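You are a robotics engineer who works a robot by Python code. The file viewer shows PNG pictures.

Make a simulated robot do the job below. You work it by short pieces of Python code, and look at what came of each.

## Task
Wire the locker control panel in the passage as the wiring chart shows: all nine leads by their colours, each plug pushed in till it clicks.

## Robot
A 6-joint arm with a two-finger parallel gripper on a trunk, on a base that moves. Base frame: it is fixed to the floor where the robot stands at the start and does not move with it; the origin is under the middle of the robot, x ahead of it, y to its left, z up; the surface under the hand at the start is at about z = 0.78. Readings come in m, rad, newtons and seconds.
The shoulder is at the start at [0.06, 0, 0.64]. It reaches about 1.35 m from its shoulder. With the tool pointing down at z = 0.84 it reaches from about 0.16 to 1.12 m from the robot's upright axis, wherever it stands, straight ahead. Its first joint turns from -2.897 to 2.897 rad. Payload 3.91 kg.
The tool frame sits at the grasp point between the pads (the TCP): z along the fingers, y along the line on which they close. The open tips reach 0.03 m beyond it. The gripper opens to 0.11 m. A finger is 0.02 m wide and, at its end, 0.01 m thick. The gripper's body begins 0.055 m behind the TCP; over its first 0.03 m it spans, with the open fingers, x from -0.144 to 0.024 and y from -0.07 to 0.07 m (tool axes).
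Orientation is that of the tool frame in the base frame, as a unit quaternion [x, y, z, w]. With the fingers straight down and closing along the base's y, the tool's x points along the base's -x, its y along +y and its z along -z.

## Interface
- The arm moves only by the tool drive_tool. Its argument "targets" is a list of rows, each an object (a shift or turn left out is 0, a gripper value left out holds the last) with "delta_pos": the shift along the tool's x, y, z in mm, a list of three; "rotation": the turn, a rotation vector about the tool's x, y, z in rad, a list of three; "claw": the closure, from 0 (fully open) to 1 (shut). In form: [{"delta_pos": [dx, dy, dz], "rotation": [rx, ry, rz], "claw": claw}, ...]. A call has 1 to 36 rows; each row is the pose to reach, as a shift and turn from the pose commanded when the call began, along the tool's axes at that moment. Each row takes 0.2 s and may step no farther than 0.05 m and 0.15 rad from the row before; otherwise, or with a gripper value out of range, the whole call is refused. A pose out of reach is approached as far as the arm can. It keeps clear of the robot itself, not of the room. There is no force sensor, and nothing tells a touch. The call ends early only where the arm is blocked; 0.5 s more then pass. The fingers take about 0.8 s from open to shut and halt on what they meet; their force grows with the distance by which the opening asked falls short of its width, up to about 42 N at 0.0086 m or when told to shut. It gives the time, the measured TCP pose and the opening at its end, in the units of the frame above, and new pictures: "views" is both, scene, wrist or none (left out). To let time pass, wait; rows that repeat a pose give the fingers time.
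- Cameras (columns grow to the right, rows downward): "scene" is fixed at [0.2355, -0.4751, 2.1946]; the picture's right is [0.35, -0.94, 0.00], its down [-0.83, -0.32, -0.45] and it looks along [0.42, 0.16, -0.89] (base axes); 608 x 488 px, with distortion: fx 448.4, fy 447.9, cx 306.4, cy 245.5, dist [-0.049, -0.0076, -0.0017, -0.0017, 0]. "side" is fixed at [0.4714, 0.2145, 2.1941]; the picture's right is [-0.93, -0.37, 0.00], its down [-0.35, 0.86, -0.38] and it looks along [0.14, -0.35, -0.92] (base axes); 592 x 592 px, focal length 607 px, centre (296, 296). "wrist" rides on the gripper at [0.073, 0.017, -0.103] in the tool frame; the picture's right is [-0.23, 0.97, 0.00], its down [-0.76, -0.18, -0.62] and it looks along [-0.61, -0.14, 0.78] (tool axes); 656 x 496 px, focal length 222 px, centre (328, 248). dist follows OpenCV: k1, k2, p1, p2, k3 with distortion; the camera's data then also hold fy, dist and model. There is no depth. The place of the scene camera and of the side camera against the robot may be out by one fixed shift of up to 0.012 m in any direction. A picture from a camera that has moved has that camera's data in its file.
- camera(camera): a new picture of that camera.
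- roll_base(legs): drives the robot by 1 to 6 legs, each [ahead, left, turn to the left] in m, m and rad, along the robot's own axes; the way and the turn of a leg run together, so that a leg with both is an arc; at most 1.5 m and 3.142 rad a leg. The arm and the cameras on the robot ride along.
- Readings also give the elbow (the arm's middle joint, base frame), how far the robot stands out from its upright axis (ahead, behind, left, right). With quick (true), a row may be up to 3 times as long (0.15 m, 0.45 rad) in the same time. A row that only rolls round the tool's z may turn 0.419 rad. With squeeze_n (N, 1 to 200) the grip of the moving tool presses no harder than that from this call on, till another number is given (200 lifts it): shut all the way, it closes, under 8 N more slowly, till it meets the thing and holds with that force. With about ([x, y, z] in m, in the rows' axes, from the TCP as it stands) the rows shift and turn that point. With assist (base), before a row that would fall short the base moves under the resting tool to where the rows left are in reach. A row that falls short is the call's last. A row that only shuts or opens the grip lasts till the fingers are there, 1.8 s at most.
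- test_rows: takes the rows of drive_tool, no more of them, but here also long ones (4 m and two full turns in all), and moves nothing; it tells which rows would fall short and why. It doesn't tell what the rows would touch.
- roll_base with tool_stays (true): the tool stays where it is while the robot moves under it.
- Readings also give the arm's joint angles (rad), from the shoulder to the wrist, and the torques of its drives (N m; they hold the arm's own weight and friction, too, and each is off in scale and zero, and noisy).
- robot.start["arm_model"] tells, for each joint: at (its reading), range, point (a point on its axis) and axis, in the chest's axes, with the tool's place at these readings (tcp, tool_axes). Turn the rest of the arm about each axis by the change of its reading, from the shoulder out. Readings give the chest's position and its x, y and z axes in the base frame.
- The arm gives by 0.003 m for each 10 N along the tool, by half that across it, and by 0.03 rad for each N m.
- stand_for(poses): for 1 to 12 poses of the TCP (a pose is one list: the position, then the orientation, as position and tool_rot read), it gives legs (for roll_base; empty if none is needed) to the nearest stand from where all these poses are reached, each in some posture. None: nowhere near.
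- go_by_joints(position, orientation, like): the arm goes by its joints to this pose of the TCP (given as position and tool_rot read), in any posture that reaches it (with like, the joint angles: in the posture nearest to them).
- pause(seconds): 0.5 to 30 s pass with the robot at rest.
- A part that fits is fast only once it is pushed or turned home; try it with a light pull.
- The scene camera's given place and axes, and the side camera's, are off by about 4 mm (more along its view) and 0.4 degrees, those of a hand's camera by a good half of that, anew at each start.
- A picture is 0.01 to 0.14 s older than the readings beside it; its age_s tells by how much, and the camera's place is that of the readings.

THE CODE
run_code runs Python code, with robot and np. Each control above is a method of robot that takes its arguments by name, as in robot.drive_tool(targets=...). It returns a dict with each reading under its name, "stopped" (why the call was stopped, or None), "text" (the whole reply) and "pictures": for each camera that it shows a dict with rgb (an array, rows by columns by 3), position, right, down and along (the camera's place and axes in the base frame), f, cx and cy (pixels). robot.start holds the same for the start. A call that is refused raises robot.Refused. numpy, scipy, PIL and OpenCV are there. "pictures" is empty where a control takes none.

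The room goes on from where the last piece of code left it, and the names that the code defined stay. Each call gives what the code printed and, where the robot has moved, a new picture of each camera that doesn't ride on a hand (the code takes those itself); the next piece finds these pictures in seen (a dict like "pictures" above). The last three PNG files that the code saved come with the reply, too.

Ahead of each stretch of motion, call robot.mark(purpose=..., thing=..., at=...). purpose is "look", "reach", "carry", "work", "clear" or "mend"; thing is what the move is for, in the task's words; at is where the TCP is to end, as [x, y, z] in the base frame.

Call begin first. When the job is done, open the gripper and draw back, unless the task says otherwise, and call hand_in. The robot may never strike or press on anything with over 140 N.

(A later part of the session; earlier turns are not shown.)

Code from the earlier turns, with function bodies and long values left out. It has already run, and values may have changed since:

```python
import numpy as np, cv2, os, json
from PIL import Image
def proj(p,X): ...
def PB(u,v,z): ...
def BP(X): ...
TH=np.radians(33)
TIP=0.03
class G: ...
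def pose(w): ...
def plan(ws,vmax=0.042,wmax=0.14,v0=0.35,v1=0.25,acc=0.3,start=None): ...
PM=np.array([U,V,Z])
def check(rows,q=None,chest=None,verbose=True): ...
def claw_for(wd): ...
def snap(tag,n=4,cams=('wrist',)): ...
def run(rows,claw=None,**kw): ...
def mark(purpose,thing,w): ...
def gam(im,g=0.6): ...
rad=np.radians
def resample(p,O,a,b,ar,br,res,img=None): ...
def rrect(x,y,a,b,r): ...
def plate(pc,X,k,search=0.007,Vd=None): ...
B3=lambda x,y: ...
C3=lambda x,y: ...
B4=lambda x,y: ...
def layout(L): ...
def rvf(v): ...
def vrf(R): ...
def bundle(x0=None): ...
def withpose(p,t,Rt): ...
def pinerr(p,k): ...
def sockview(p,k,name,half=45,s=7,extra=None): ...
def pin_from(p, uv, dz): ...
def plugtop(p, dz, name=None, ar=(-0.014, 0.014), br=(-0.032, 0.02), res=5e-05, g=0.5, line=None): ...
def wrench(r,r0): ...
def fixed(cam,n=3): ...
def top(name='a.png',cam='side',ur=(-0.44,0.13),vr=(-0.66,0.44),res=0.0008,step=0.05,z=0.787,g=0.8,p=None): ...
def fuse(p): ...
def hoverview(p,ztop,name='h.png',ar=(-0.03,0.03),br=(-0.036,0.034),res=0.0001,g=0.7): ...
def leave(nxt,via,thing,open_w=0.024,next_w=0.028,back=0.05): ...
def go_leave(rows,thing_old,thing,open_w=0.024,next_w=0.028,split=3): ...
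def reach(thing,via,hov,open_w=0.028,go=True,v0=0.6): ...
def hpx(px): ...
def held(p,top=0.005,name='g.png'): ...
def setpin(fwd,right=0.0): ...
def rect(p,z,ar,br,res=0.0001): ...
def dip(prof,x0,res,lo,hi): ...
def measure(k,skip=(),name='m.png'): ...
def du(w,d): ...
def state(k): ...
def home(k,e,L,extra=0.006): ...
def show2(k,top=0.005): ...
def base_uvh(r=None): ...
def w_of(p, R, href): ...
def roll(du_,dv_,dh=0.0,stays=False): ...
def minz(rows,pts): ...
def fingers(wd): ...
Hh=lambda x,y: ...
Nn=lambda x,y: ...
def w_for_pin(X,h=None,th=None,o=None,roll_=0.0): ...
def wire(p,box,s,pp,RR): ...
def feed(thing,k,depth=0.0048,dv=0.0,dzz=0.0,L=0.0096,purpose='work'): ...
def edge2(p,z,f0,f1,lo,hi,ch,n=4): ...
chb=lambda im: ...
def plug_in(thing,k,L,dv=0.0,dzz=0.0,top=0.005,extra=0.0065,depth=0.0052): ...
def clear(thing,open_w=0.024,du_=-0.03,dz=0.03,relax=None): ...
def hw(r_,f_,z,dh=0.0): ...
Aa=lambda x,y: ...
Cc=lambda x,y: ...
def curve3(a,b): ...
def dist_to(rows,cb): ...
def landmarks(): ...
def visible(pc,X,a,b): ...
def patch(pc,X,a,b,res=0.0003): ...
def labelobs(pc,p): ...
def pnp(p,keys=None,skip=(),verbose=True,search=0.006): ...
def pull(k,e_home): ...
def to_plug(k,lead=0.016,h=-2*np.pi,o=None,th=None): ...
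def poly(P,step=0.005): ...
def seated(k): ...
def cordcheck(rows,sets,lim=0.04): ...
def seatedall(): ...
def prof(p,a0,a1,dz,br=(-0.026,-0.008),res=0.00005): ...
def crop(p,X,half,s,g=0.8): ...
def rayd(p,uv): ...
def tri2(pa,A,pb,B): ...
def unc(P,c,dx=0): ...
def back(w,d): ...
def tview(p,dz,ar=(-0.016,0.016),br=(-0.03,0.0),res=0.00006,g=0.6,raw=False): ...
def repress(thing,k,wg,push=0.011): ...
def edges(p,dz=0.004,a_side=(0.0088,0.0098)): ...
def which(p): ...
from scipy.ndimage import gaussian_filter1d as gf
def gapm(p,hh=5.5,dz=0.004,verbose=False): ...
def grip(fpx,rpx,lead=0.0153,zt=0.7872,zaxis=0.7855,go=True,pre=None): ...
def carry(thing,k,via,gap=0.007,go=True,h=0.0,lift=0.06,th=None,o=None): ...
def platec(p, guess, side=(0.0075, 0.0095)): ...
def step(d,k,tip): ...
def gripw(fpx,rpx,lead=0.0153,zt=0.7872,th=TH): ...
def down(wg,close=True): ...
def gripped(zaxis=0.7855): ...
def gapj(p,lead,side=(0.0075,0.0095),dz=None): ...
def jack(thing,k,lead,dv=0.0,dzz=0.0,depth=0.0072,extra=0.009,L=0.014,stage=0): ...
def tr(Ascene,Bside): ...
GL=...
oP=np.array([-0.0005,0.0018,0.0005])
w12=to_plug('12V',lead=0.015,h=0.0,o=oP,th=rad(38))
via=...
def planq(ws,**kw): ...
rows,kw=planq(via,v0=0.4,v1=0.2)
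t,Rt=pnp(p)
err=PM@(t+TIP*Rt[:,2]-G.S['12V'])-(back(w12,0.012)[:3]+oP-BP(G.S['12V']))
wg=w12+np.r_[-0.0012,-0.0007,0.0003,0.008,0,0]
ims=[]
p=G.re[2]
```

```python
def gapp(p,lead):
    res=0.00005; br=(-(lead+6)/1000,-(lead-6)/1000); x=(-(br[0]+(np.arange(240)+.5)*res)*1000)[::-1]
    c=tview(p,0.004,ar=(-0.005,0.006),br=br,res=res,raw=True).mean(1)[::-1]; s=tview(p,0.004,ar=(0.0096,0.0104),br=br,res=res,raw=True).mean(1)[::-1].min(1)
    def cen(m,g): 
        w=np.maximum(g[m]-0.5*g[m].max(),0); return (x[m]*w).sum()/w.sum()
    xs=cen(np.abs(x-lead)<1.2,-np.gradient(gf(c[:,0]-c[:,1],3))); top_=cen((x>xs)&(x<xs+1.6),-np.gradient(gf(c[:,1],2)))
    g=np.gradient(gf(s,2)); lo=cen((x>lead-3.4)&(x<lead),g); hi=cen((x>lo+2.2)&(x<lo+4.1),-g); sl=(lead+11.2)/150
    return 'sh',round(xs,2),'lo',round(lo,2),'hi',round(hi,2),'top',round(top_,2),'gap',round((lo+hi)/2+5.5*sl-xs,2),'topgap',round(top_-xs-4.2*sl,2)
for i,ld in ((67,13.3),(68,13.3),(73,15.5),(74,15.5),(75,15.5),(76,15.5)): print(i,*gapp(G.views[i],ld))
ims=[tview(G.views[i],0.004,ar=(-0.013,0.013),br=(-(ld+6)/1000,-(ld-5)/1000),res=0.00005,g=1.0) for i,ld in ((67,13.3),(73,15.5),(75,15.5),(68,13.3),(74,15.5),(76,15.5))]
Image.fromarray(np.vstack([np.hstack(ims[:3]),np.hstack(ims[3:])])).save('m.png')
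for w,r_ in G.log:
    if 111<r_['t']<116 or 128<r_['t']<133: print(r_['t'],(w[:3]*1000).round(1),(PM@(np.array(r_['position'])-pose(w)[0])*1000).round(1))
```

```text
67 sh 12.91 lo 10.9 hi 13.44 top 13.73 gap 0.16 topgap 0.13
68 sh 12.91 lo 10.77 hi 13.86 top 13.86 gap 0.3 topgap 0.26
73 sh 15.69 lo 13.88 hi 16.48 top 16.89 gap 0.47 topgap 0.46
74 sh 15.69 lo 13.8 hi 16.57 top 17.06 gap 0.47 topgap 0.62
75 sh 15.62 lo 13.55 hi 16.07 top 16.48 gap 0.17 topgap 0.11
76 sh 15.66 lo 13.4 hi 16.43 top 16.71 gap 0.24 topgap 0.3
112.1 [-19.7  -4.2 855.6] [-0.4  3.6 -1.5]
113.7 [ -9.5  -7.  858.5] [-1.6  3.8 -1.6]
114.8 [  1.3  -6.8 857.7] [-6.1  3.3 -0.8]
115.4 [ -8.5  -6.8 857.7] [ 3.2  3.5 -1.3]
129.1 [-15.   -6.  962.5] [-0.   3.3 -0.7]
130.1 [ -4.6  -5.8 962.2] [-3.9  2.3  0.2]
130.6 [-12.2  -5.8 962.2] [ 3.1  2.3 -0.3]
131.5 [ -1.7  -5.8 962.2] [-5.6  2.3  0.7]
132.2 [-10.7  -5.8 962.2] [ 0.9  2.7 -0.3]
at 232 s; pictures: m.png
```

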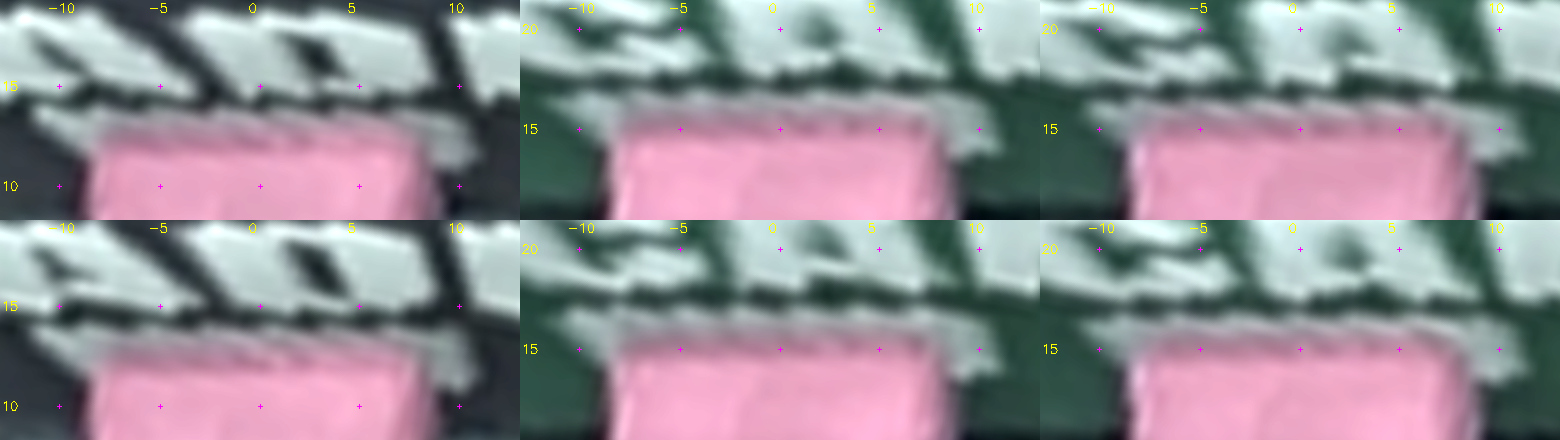

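```python
def letgo(thing,open_w,d=0.045,relax=0.003):
    w0=du(G.w,relax); w1=back(w0,d); rows=plan([w1],v0=0.3,v1=0.8,start=w0); mark('clear',thing,w1)
    return run(np.vstack([[w0],[w0],rows]),claw=[G.claw]+[claw_for(open_w)]*(len(rows)+1))
r=letgo('black plug in 12 V',0.026,d=0.05,relax=0.0035)
oP=np.array([0.002,0.0028,0.0]); wP=to_plug('POWER',lead=0.015,h=0.008,o=oP,th=rad(45))
via=[[-0.10,0.095,1.0,0.004,rad(42),0],back(wP,0.14),back(wP,0.08),back(wP,0.012)]
rows=plan(via,v0=0.6,v1=0.2); qs,marg,cl=check(rows); print((rows[:,:3]*1000).round())
mark('reach','black plug in POWER',wP); r=run(rows)
p=snap('re',6); t,Rt=pnp(p); err=PM@(t+TIP*Rt[:,2]-G.S['POWER'])-(back(wP,0.012)[:3]+oP-BP(G.S['POWER'])); print('err',err*1000)
Image.fromarray(gam(p['rgb'],0.7)).resize((1312,992),Image.LANCZOS).save('b.png')
Image.fromarray(tview(p,-0.0085+0.0055,ar=(-0.025,0.025),br=(-0.04,0.01),res=0.0001)).save('m.png')
```

```text
t 234.2 err mm [3.2 3.8 1. ] mrad [-5.  2. -4.] width 0.0258 q [   6.    4.   95.  -16.   46. -154.]
8 rows; q end [   5.    8.  107.  -34.   26. -134.] margin [158.  82.  38. 130.  72.  20.] min|q6| 26.0 {}
[[ -60.   89.  998.]
 [ -91.   96.  992.]
 [-104.  106.  962.]
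 [ -85.  109.  930.]
 [ -58.  109.  904.]
 [ -36.  110.  882.]
 [ -23.  110.  869.]
 [ -18.  110.  863.]]
t 236.1 err mm [ 1.1  2.8 -1.6] mrad [-3.  5. -0.] width 0.0258 q [   4.    8.  107.  -34.   26. -133.]
pnp ['C'] ['Cl', 'Cr', 'READERl', 'READERr'] max res 1.4 sd [0.09 0.2  0.08] true-cmd [ 2.1  2.7 -1.7] [-6.   4.9 -2.9]
err [ 0.0437 -0.3224 -1.8177]
at 236 s; pictures: scene, side, b.png, m.png
```

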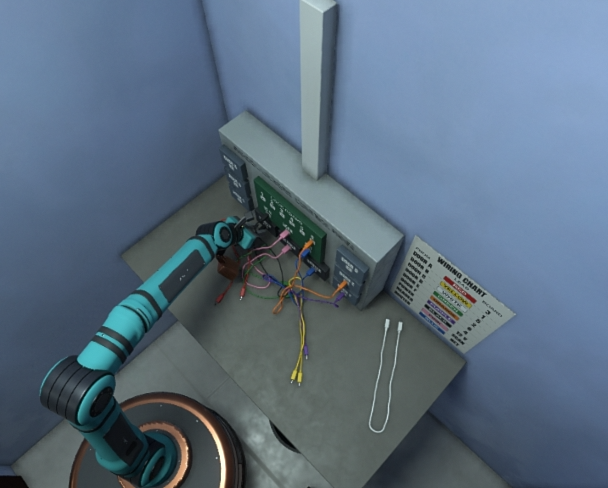

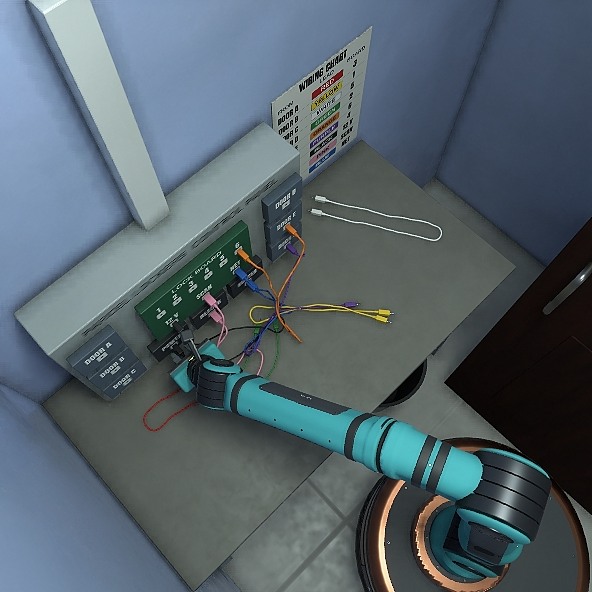

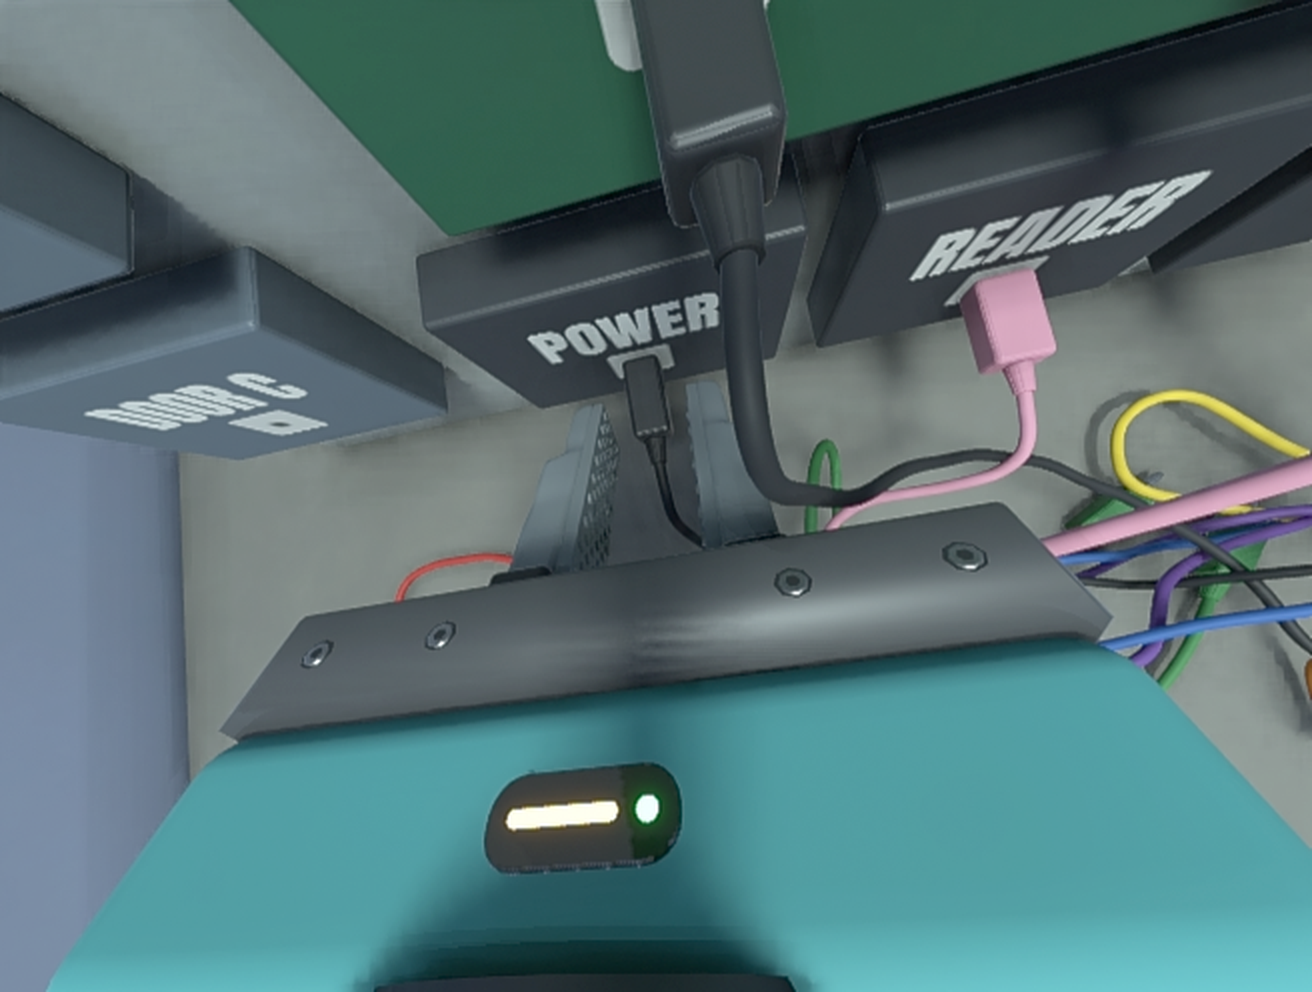

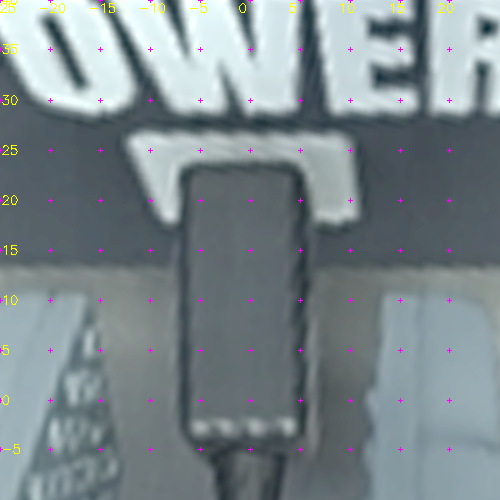

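```python
wg=wP+np.r_[0.0,0.0005,0.001,0.002,0,0]
repress('black plug in POWER','POWER',wg,push=0.0115)
for p in G.re: print('re',*gapm(p))
```

```text
t 237.4 err mm [ 0.6  2.5 -1.4] mrad [-3.  5. -2.] width 0.0115 q [   5.    9.  107.  -35.   25. -133.]
t 238.3 err mm [-10.2   1.6  -1.4] mrad [-6. 22. -4.] width 0.0115 q [   5.    9.  106.  -32.   27. -136.]
press [-31.2   1.4  -4. ]
t 239.0 err mm [ 3.9  2.9 -0.6] mrad [-1.  3. -1.] width 0.0115 q [   5.    9.  107.  -35.   25. -133.]
pull [ 5.7  2.4 -1.3]
re 15.32 9.83 17.68 17.73 gap 0.61 topgap 0.73
re 15.32 9.83 17.23 17.42 gap 0.38 topgap 0.43
re 15.32 9.83 17.68 17.68 gap 0.61 topgap 0.68
at 239 s; pictures: scene, side, m.png
```

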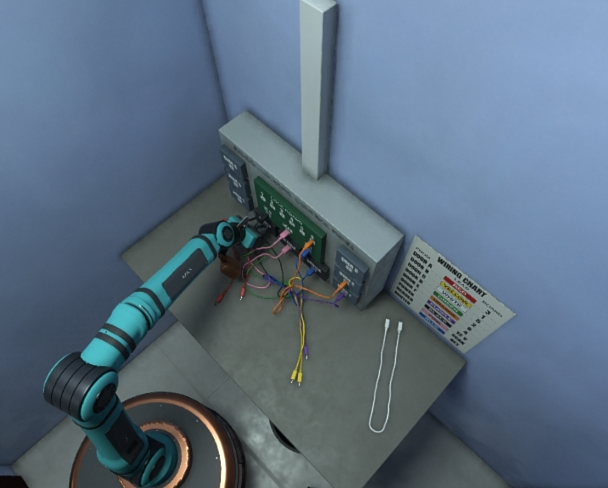

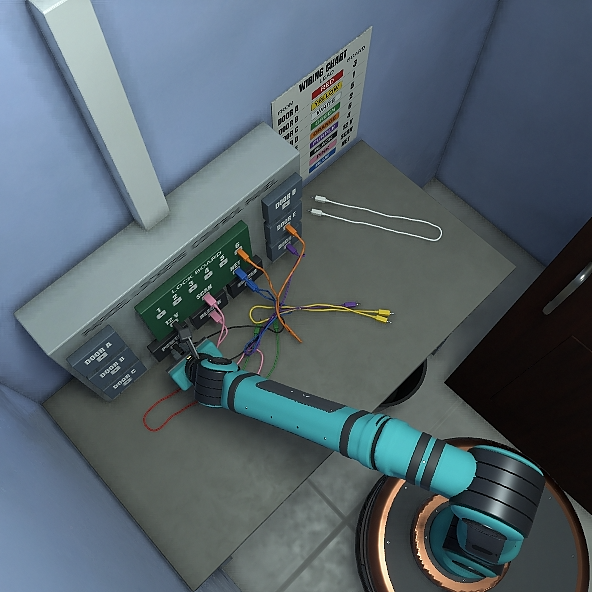

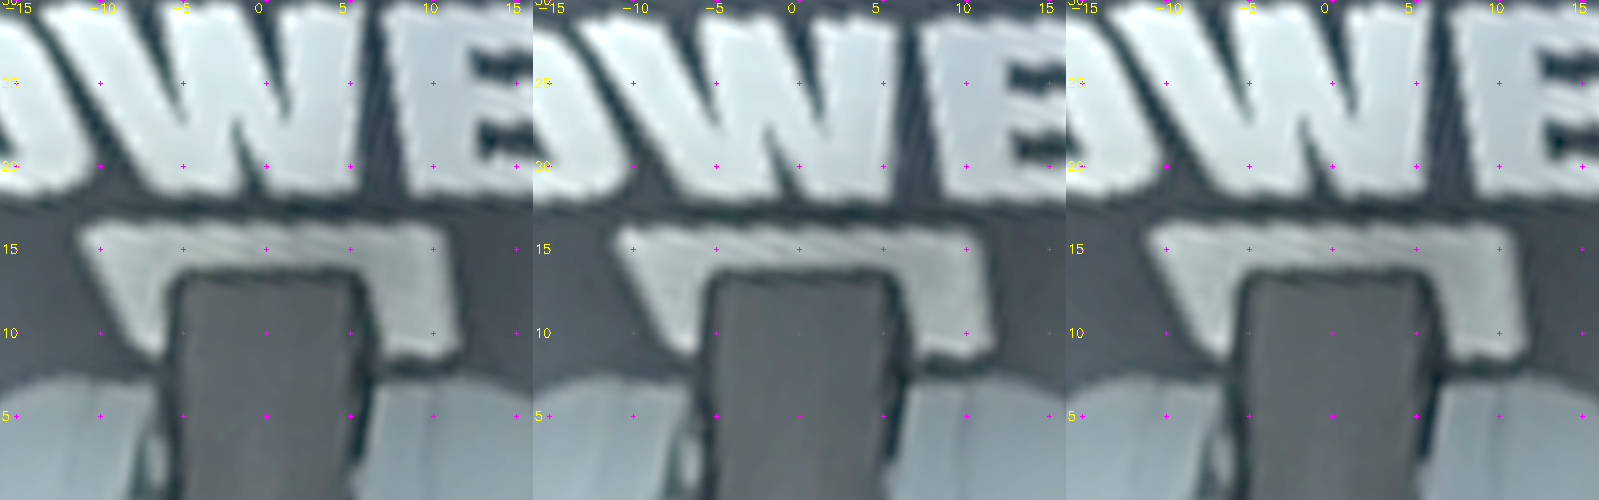

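```python
r=letgo('black plug in POWER',0.026,d=0.055,relax=0.003)
G.oc=np.array([0.0012,0.0028,-0.0003])
wG=np.r_[np.array([-0.1245,0.0965,0.821])-G.oc,rad(-22),TH,0]
via=[[-0.11,0.112,0.915,rad(-8),rad(39),0],back(wG,0.085),back(wG,0.04)]
rows=plan(via,v0=0.6,v1=0.3); check(rows); print((rows[:,:3]*1000).round())
mark('reach','green lead',wG); r=run(rows)
vh=G.vh=snap('hover',6); t,Rt=fuse(vh); pw=withpose(vh,t,Rt)
im=gam(vh['rgb'],0.7).copy(); big=cv2.resize(im[120:320,200:460],None,fx=5,fy=5,interpolation=cv2.INTER_CUBIC)
for X in GL[:,:3]: uv=(proj(pw,PB(*X))-[200,120])*5; cv2.circle(big,tuple(uv.round().astype(int)),4,(255,0,255),1)
Image.fromarray(big).save('b.png')
pc=fixed('scene',6); b,cb=crop(pc,PB(-0.12,0.07,0.83),(40,40),10); Image.fromarray(b).save('a.png'); print(cb)
```

```text
t 240.8 err mm [ 0.5  3.4 -0.4] mrad [-1. -0. -9.] width 0.0256 q [   3.    4.  108.  -33.   29. -134.]
6 rows; q end [  -2.    2.  112.  -33.   48. -112.] margin [161.  84.  35. 131.  65.  39.] min|q6| 33.0 {}
[[ -70.  111.  901.]
 [-104.  111.  907.]
 [-137.  112.  905.]
 [-156.  109.  886.]
 [-151.  104.  865.]
 [-146.  102.  855.]]
t 242.4 err mm [1.6 3.5 1.1] mrad [-4.  4. -6.] width 0.0256 q [  -2.    2.  111.  -33.   49. -112.]
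(207, 221, 10)
at 242 s; pictures: scene, side, b.png, a.png
```

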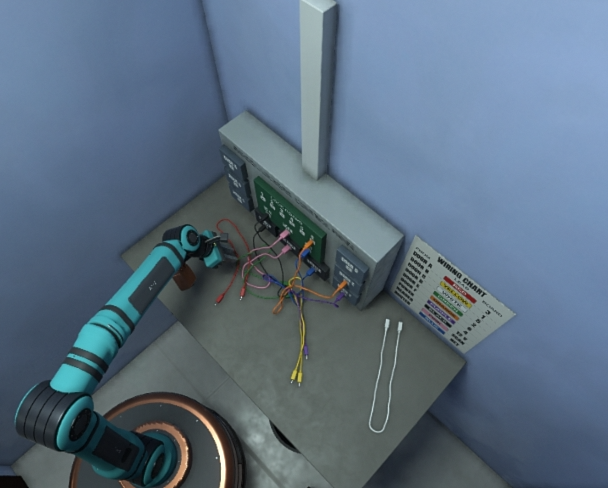

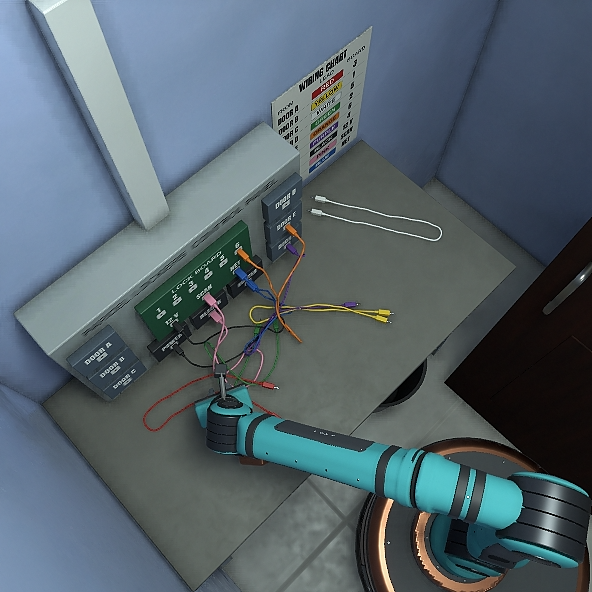

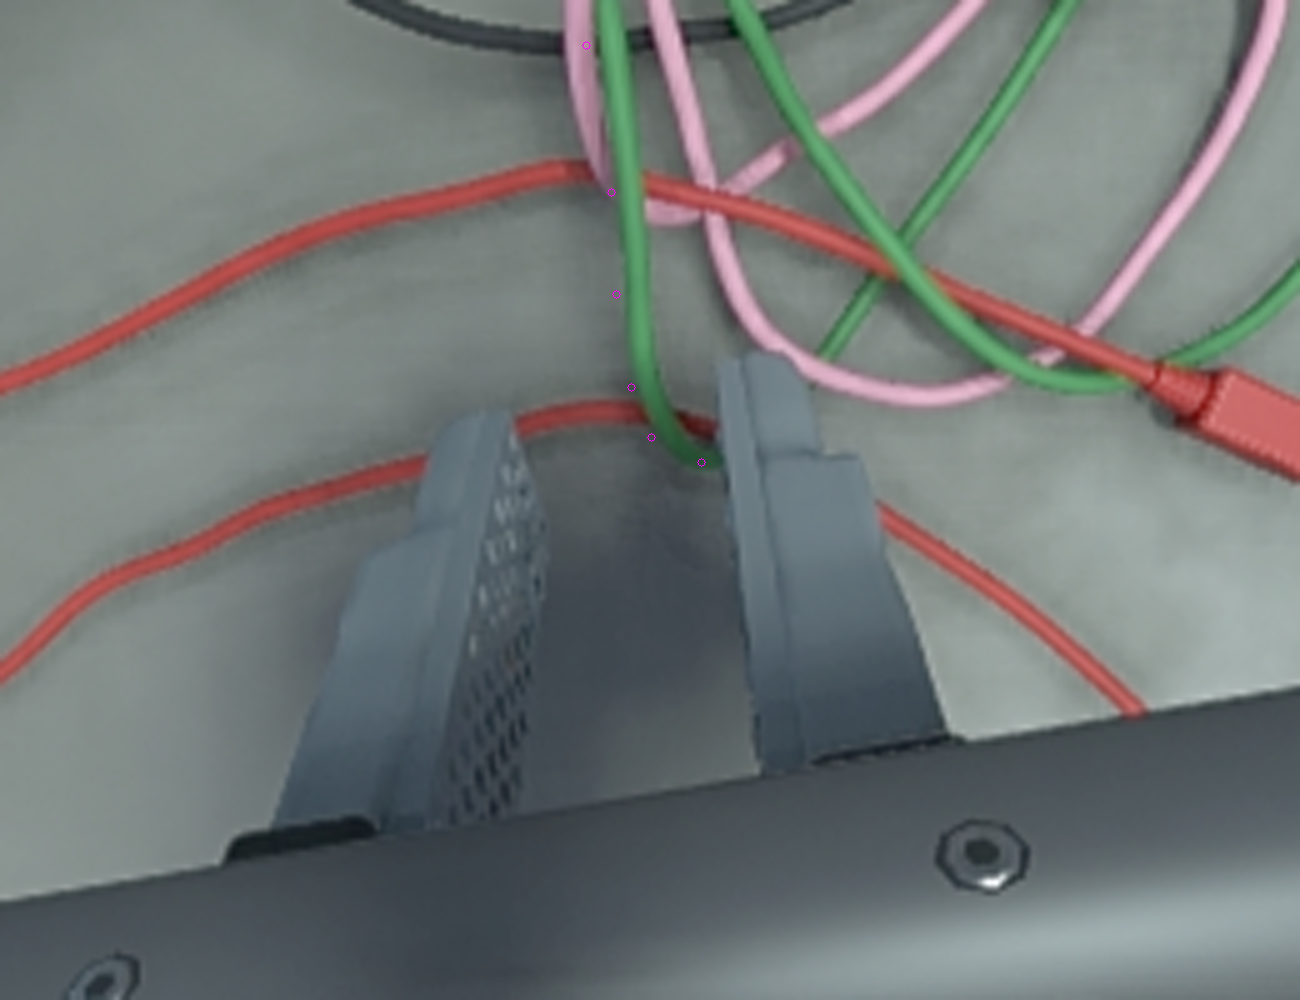

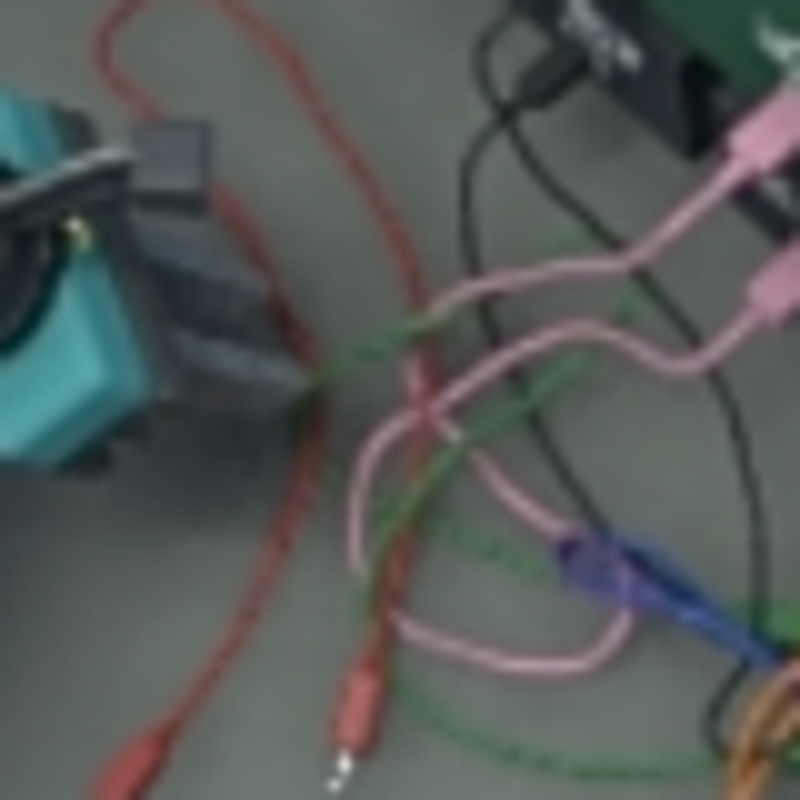

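```python
wG2=wG+np.r_[-0.0005,-0.0025,-0.001,0,0,0]
rows=plan([wG2],vmax=0.018,v1=0.4)
r=run(np.vstack([rows,[wG2]]),claw=[G.claw]*len(rows)+[1.0])
p=snap('cord',4); Image.fromarray(cv2.resize(gam(p['rgb'],0.7)[120:320,200:460],None,fx=5,fy=5,interpolation=cv2.INTER_CUBIC)).save('b.png')
```

```text
t 244.2 err mm [ 0.8  2.  -0.4] mrad [-4.  4. -6.] width 0.0024 q [  -1.    5.  113.  -35.   45. -111.]
at 244 s; pictures: scene, side, b.png
```

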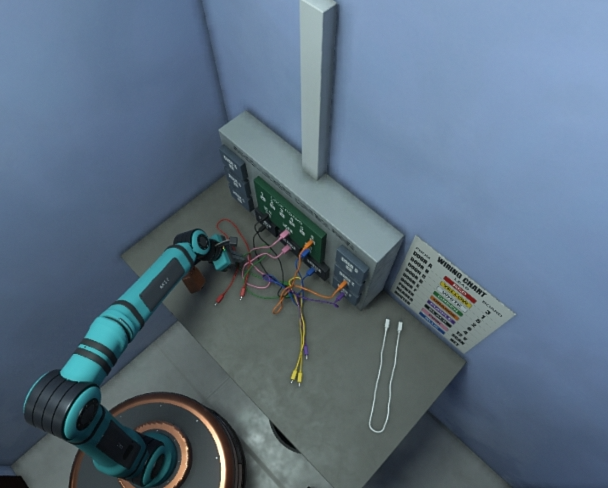

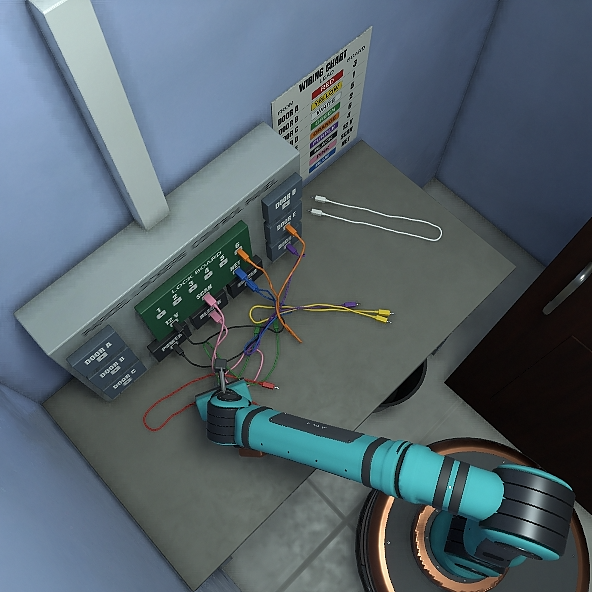

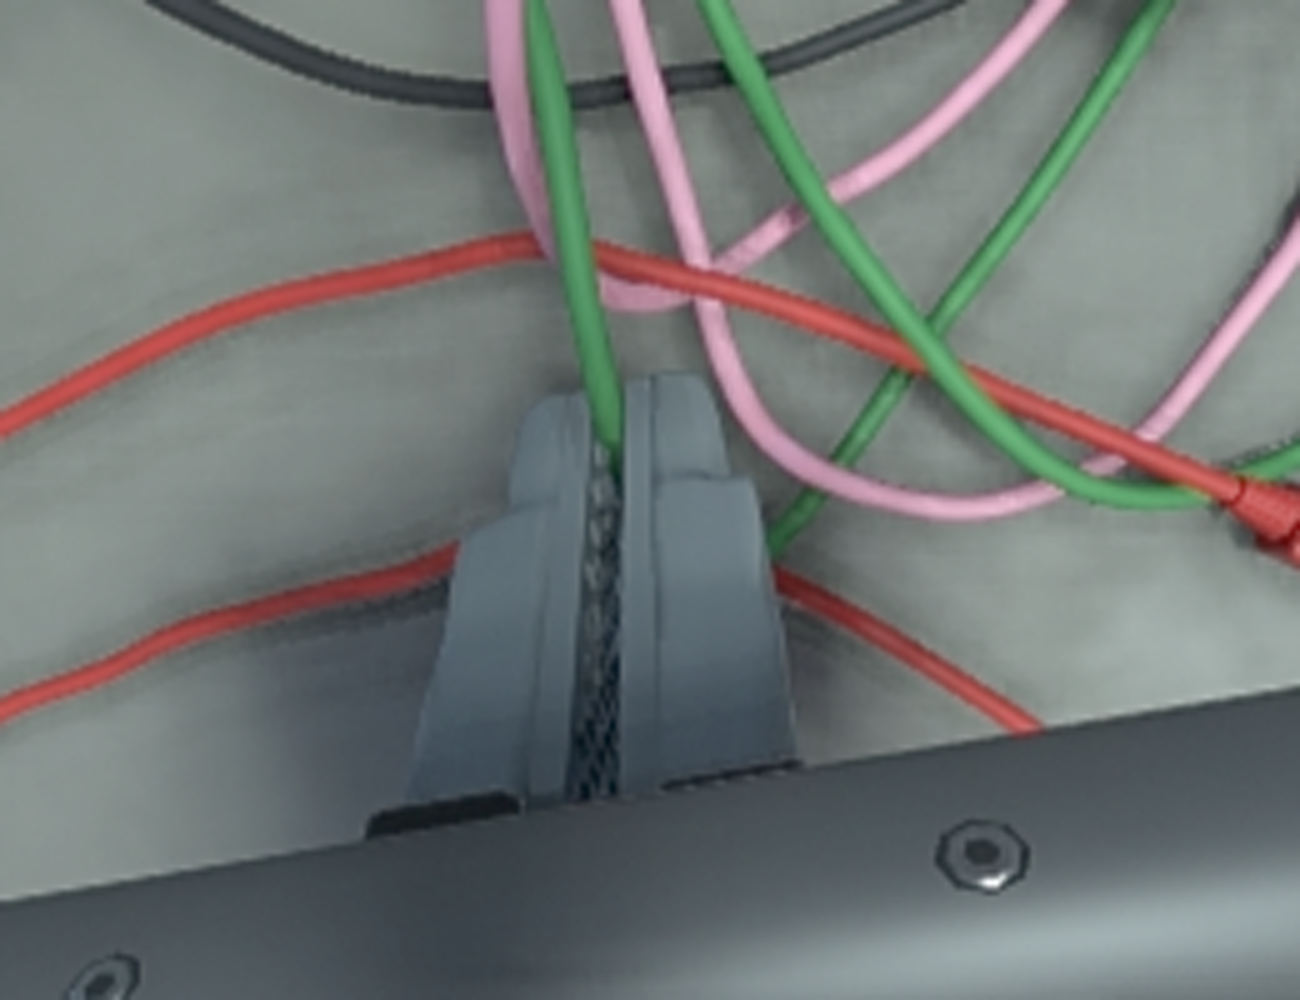

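```python
G.r0=G.r
wE=np.array([-0.275,0.295,0.803,rad(-18),rad(26),0])
rows=plan([[-0.165,0.135,0.812,rad(-22),rad(31),0],wE],vmax=0.026,v0=0.3,v1=0.3); check(rows)
mark('work','green lead',wE); r=run(rows); print(wrench(r,G.r0))
top('a.png','scene',ur=(-0.42,0.05),vr=(-0.2,0.42),res=0.0005,step=0.02); top('b.png','side',ur=(-0.42,0.05),vr=(-0.2,0.42),res=0.0005,step=0.02)
p=snap('cord',4); Image.fromarray(gam(p['rgb'][:330],0.7)).resize((1312,660),Image.LANCZOS).save('c.png')
```

```text
13 rows; q end [ -22.    5.  112.  -29.   54. -100.] margin [142.  88.  33. 129.  61.  61.] min|q6| 45.0 {('arm', 'left'): 38}
t 248.0 err mm [3.7 4.6 0.5] mrad [-3.  1. -5.] width 0.0024 q [ -22.    5.  112.  -29.   55. -100.]
[ 0.7 -0.2  0. ]
at 248 s; pictures: scene, side, a.png, b.png, c.png
```

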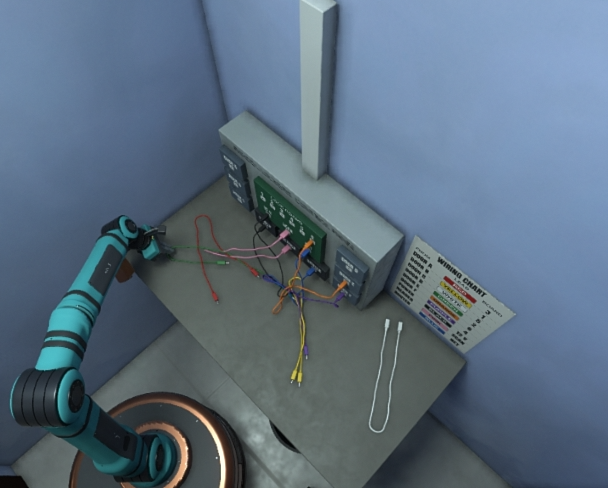

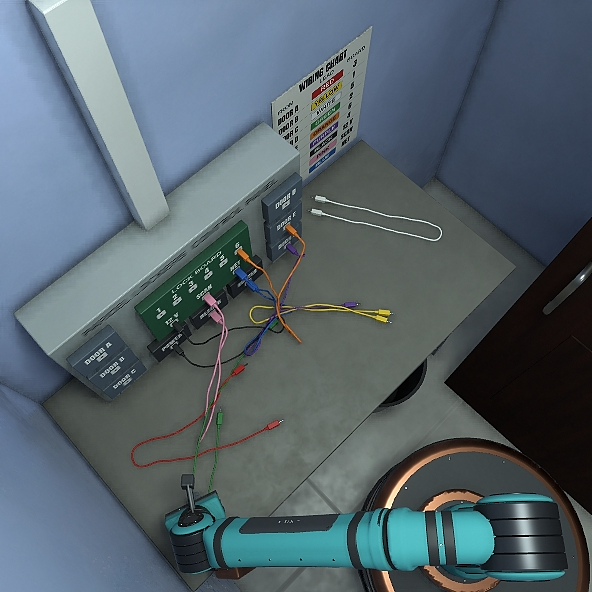

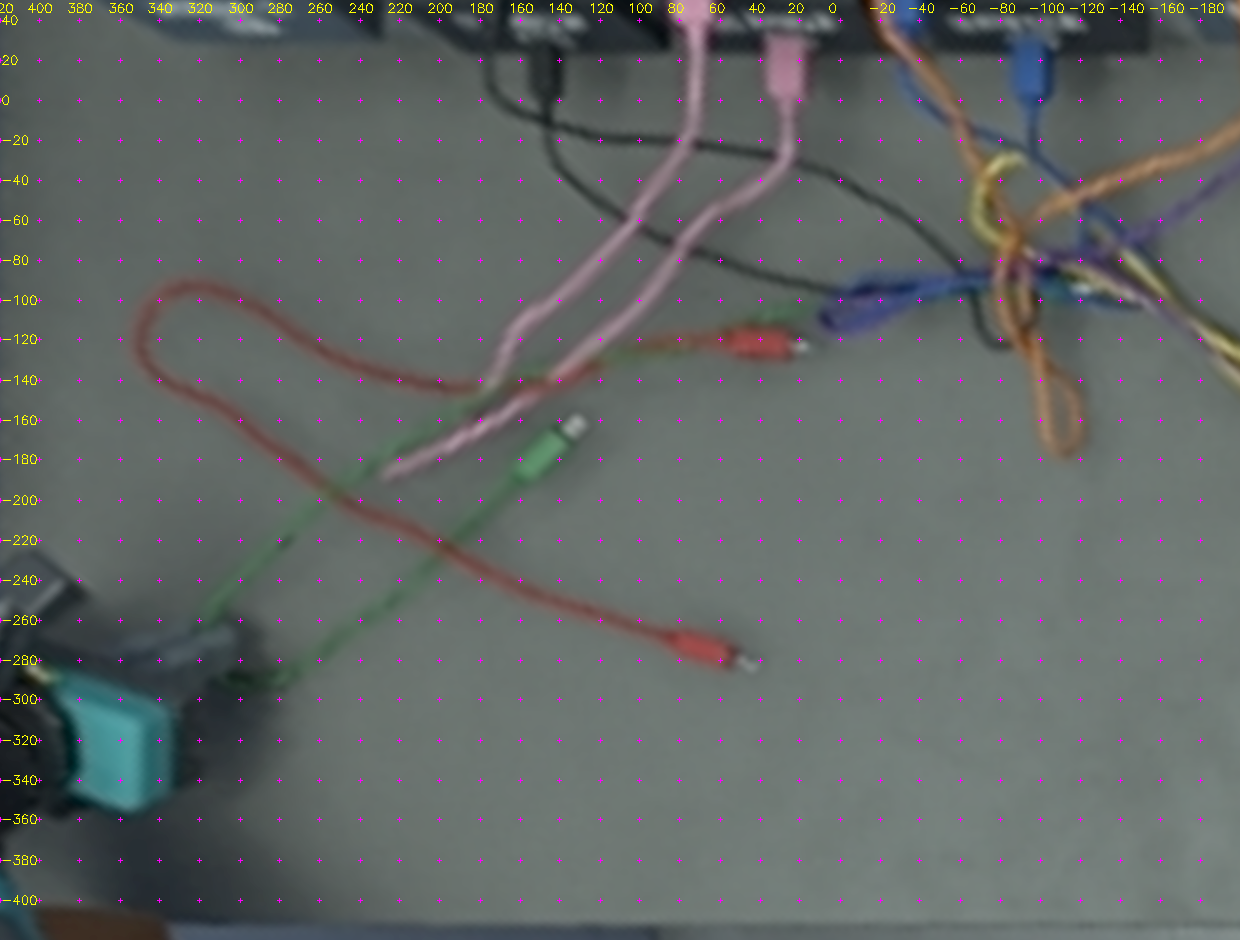

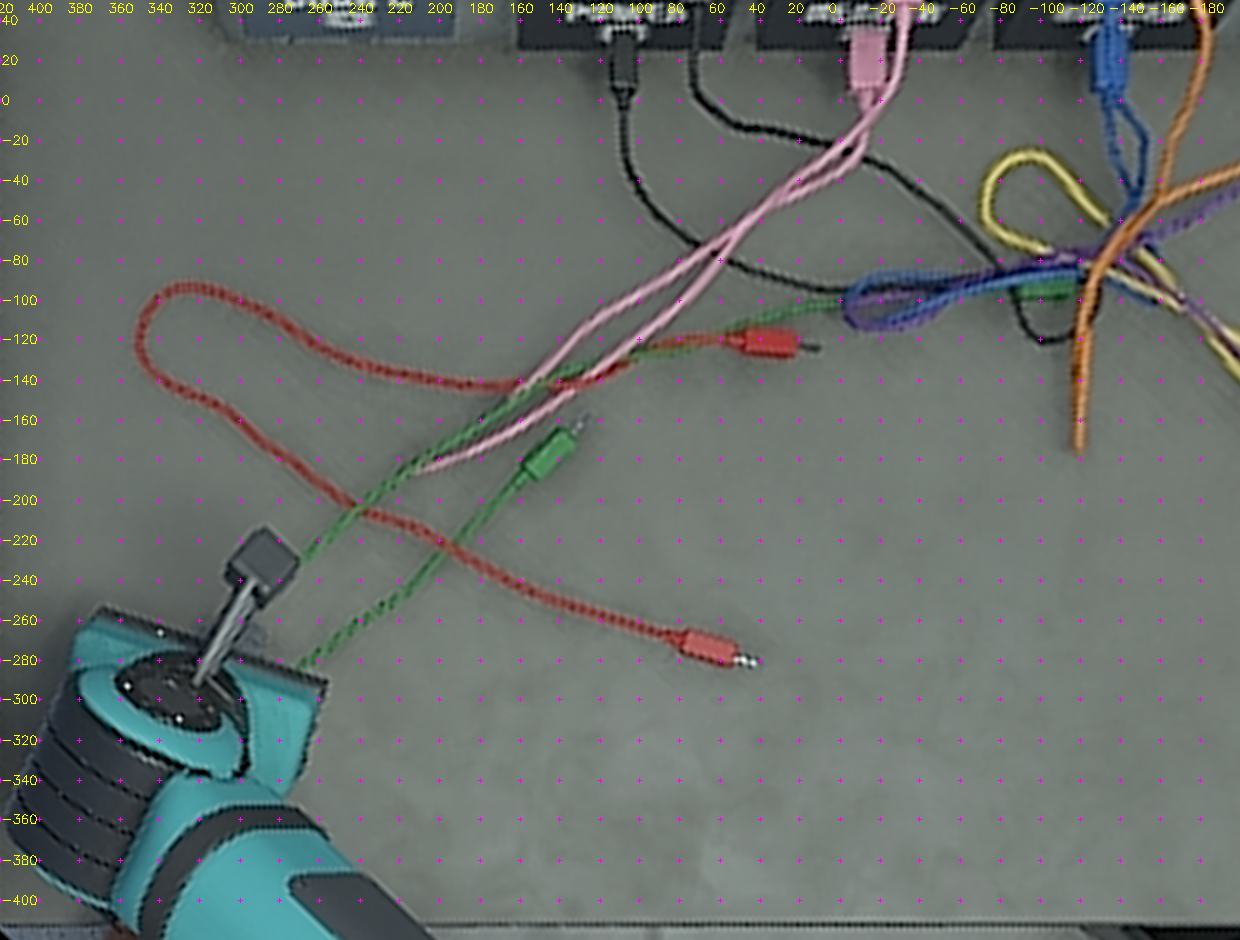

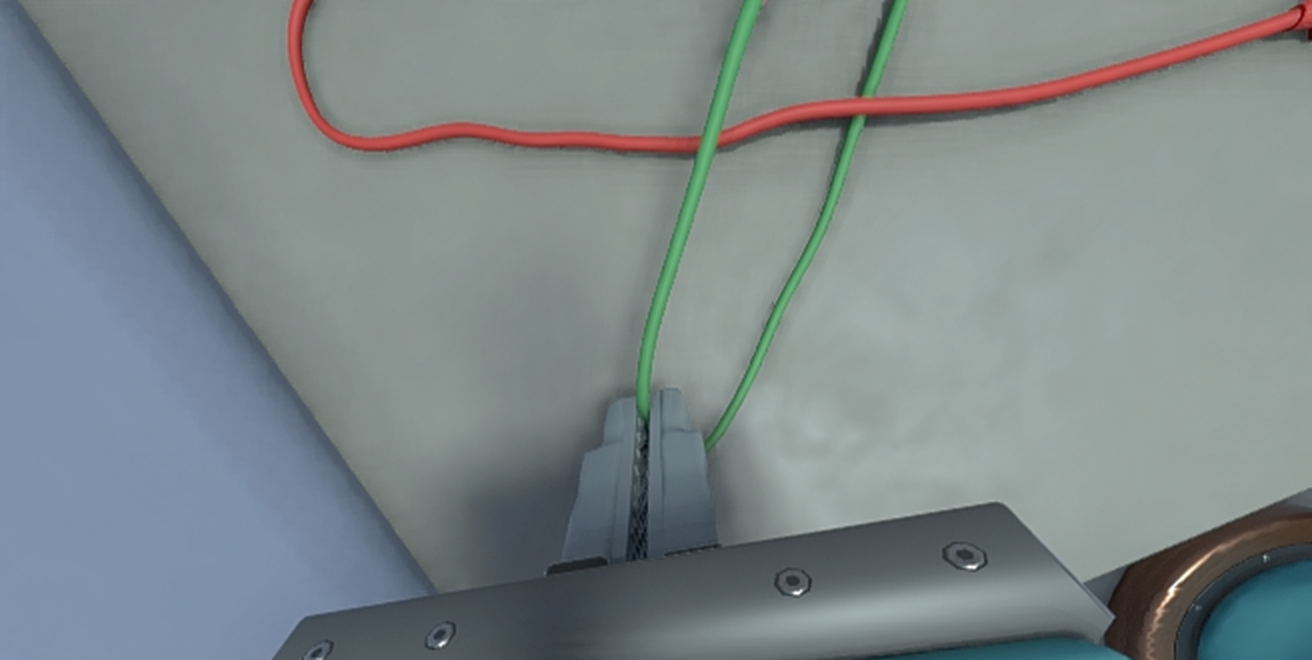

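```python
G.r0=G.r
wE=np.array([-0.44,0.255,0.805,rad(-18),rad(22),0])
rows=plan([[-0.36,0.285,0.804,rad(-18),rad(24),0],wE],vmax=0.024,v0=0.3,v1=0.3); check(rows)
mark('work','green lead',wE); r=run(rows); print(wrench(r,G.r0))
top('a.png','scene',ur=(-0.46,0.05),vr=(-0.2,0.42),res=0.0005,step=0.02); top('b.png','side',ur=(-0.46,0.05),vr=(-0.2,0.42),res=0.0005,step=0.02)
```

```text
10 rows; q end [-31.  -7. 125. -25.  59. -93.] margin [133.  77.  22. 135.  56.  72.] min|q6| 55.0 {('arm', 'left'): 39}
t 250.3 err mm [3.3 5.3 0.9] mrad [ 0.  4. -7.] width 0.0024 q [-32.  -7. 124. -25.  59. -93.]
[-3.5  0.1  9. ]
at 250 s; pictures: scene, side, a.png, b.png
```

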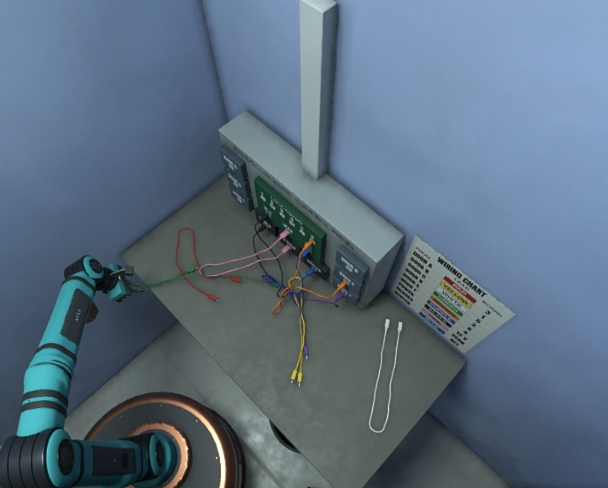

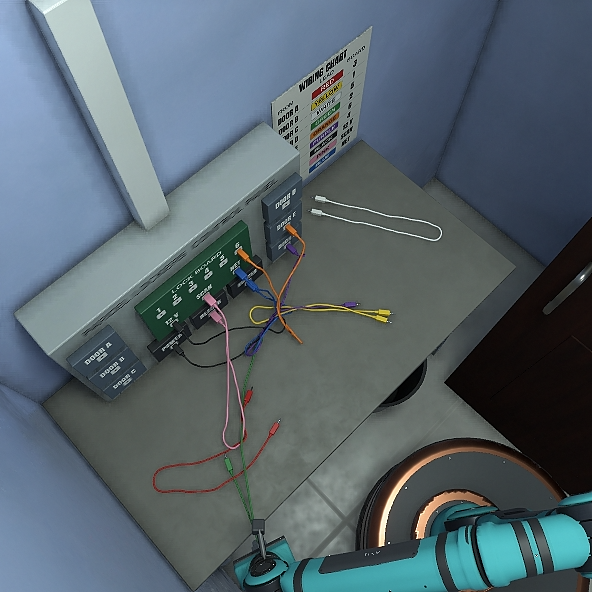

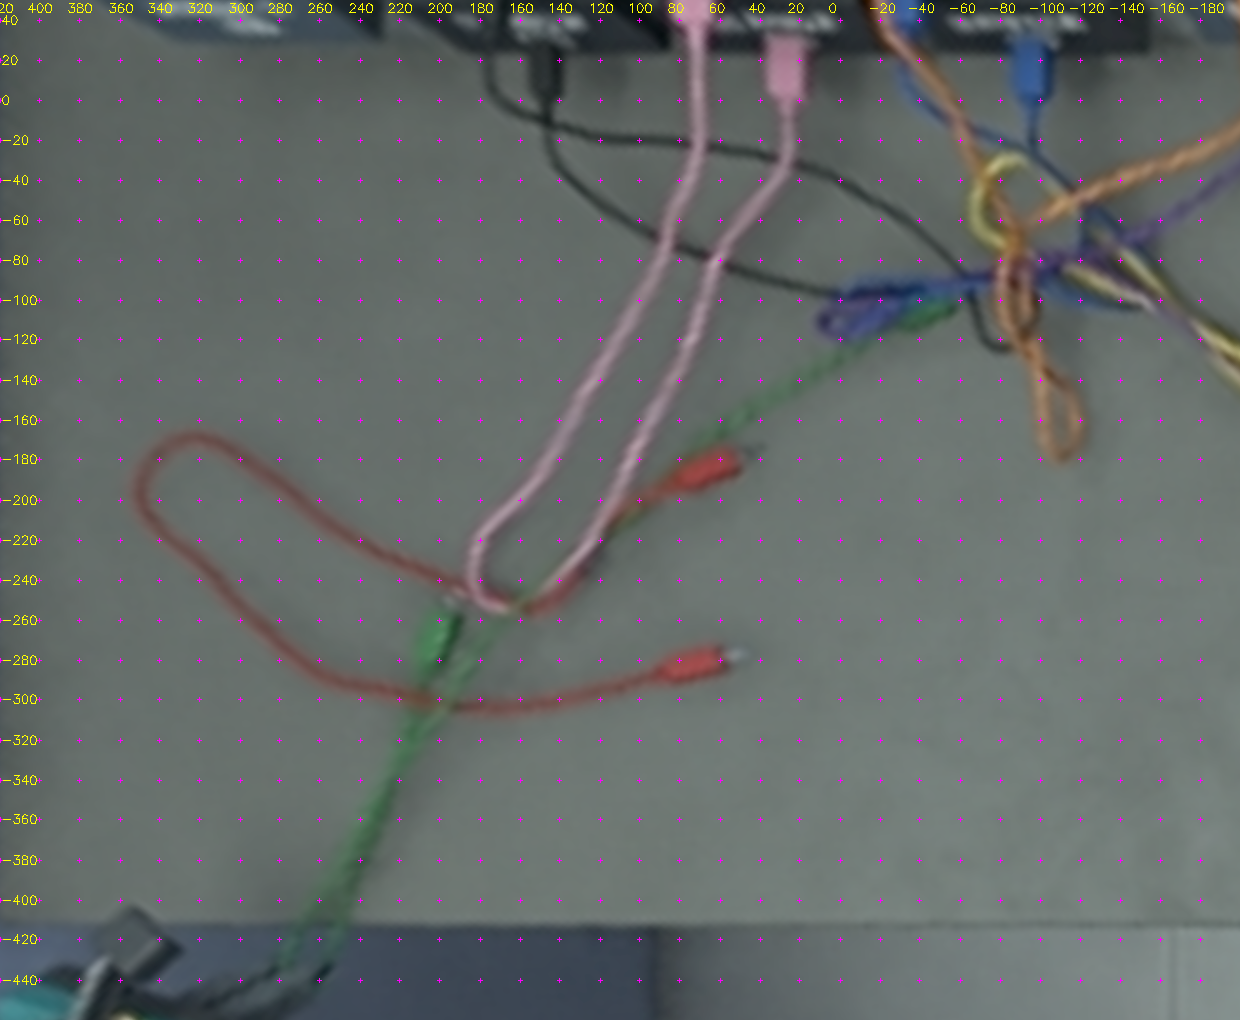

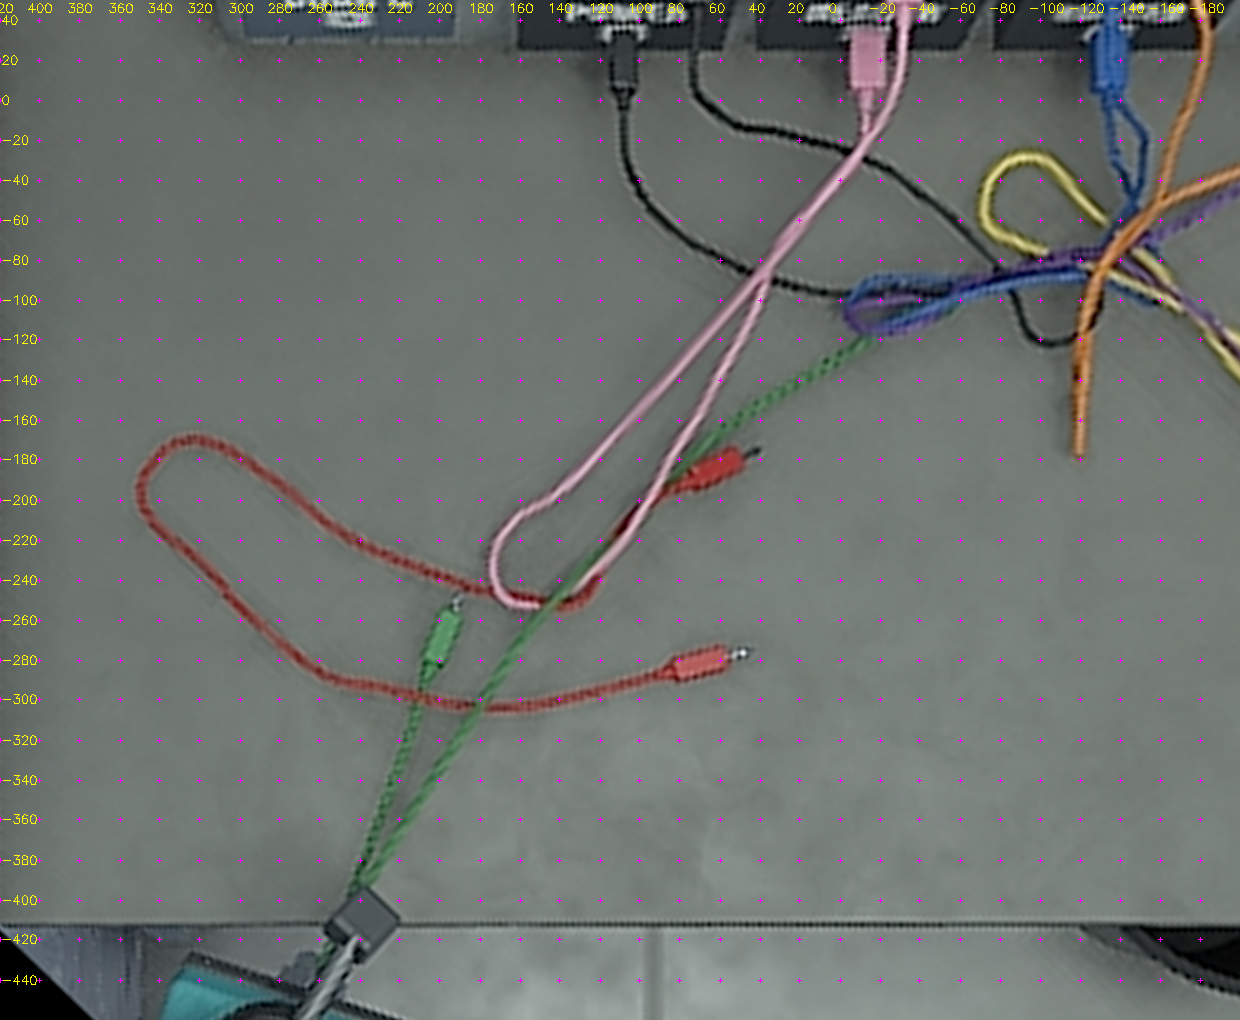

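```python
G.r0=G.r
wE=np.array([-0.522,0.268,0.806,rad(-14),rad(20),0])
rows=plan([wE],vmax=0.02,v0=0.4,v1=0.3); check(rows)
mark('work','green lead',wE); r=run(rows); print(wrench(r,G.r0))
top('a.png','scene',ur=(-0.46,0.05),vr=(-0.2,0.42),res=0.0005,step=0.02); top('b.png','side',ur=(-0.46,0.05),vr=(-0.2,0.42),res=0.0005,step=0.02)
```

```text
7 rows; q end [-40. -11. 128. -22.  61. -91.] margin [124.  73.  19. 139.  54.  79.] min|q6| 59.0 {}
t 252.2 err mm [2.  2.2 1.8] mrad [ -3.   3. -12.] width 0.0024 q [-40. -10. 127. -22.  62. -90.]
[-0.  -1.   2.1]
at 252 s; pictures: scene, side, a.png, b.png
```

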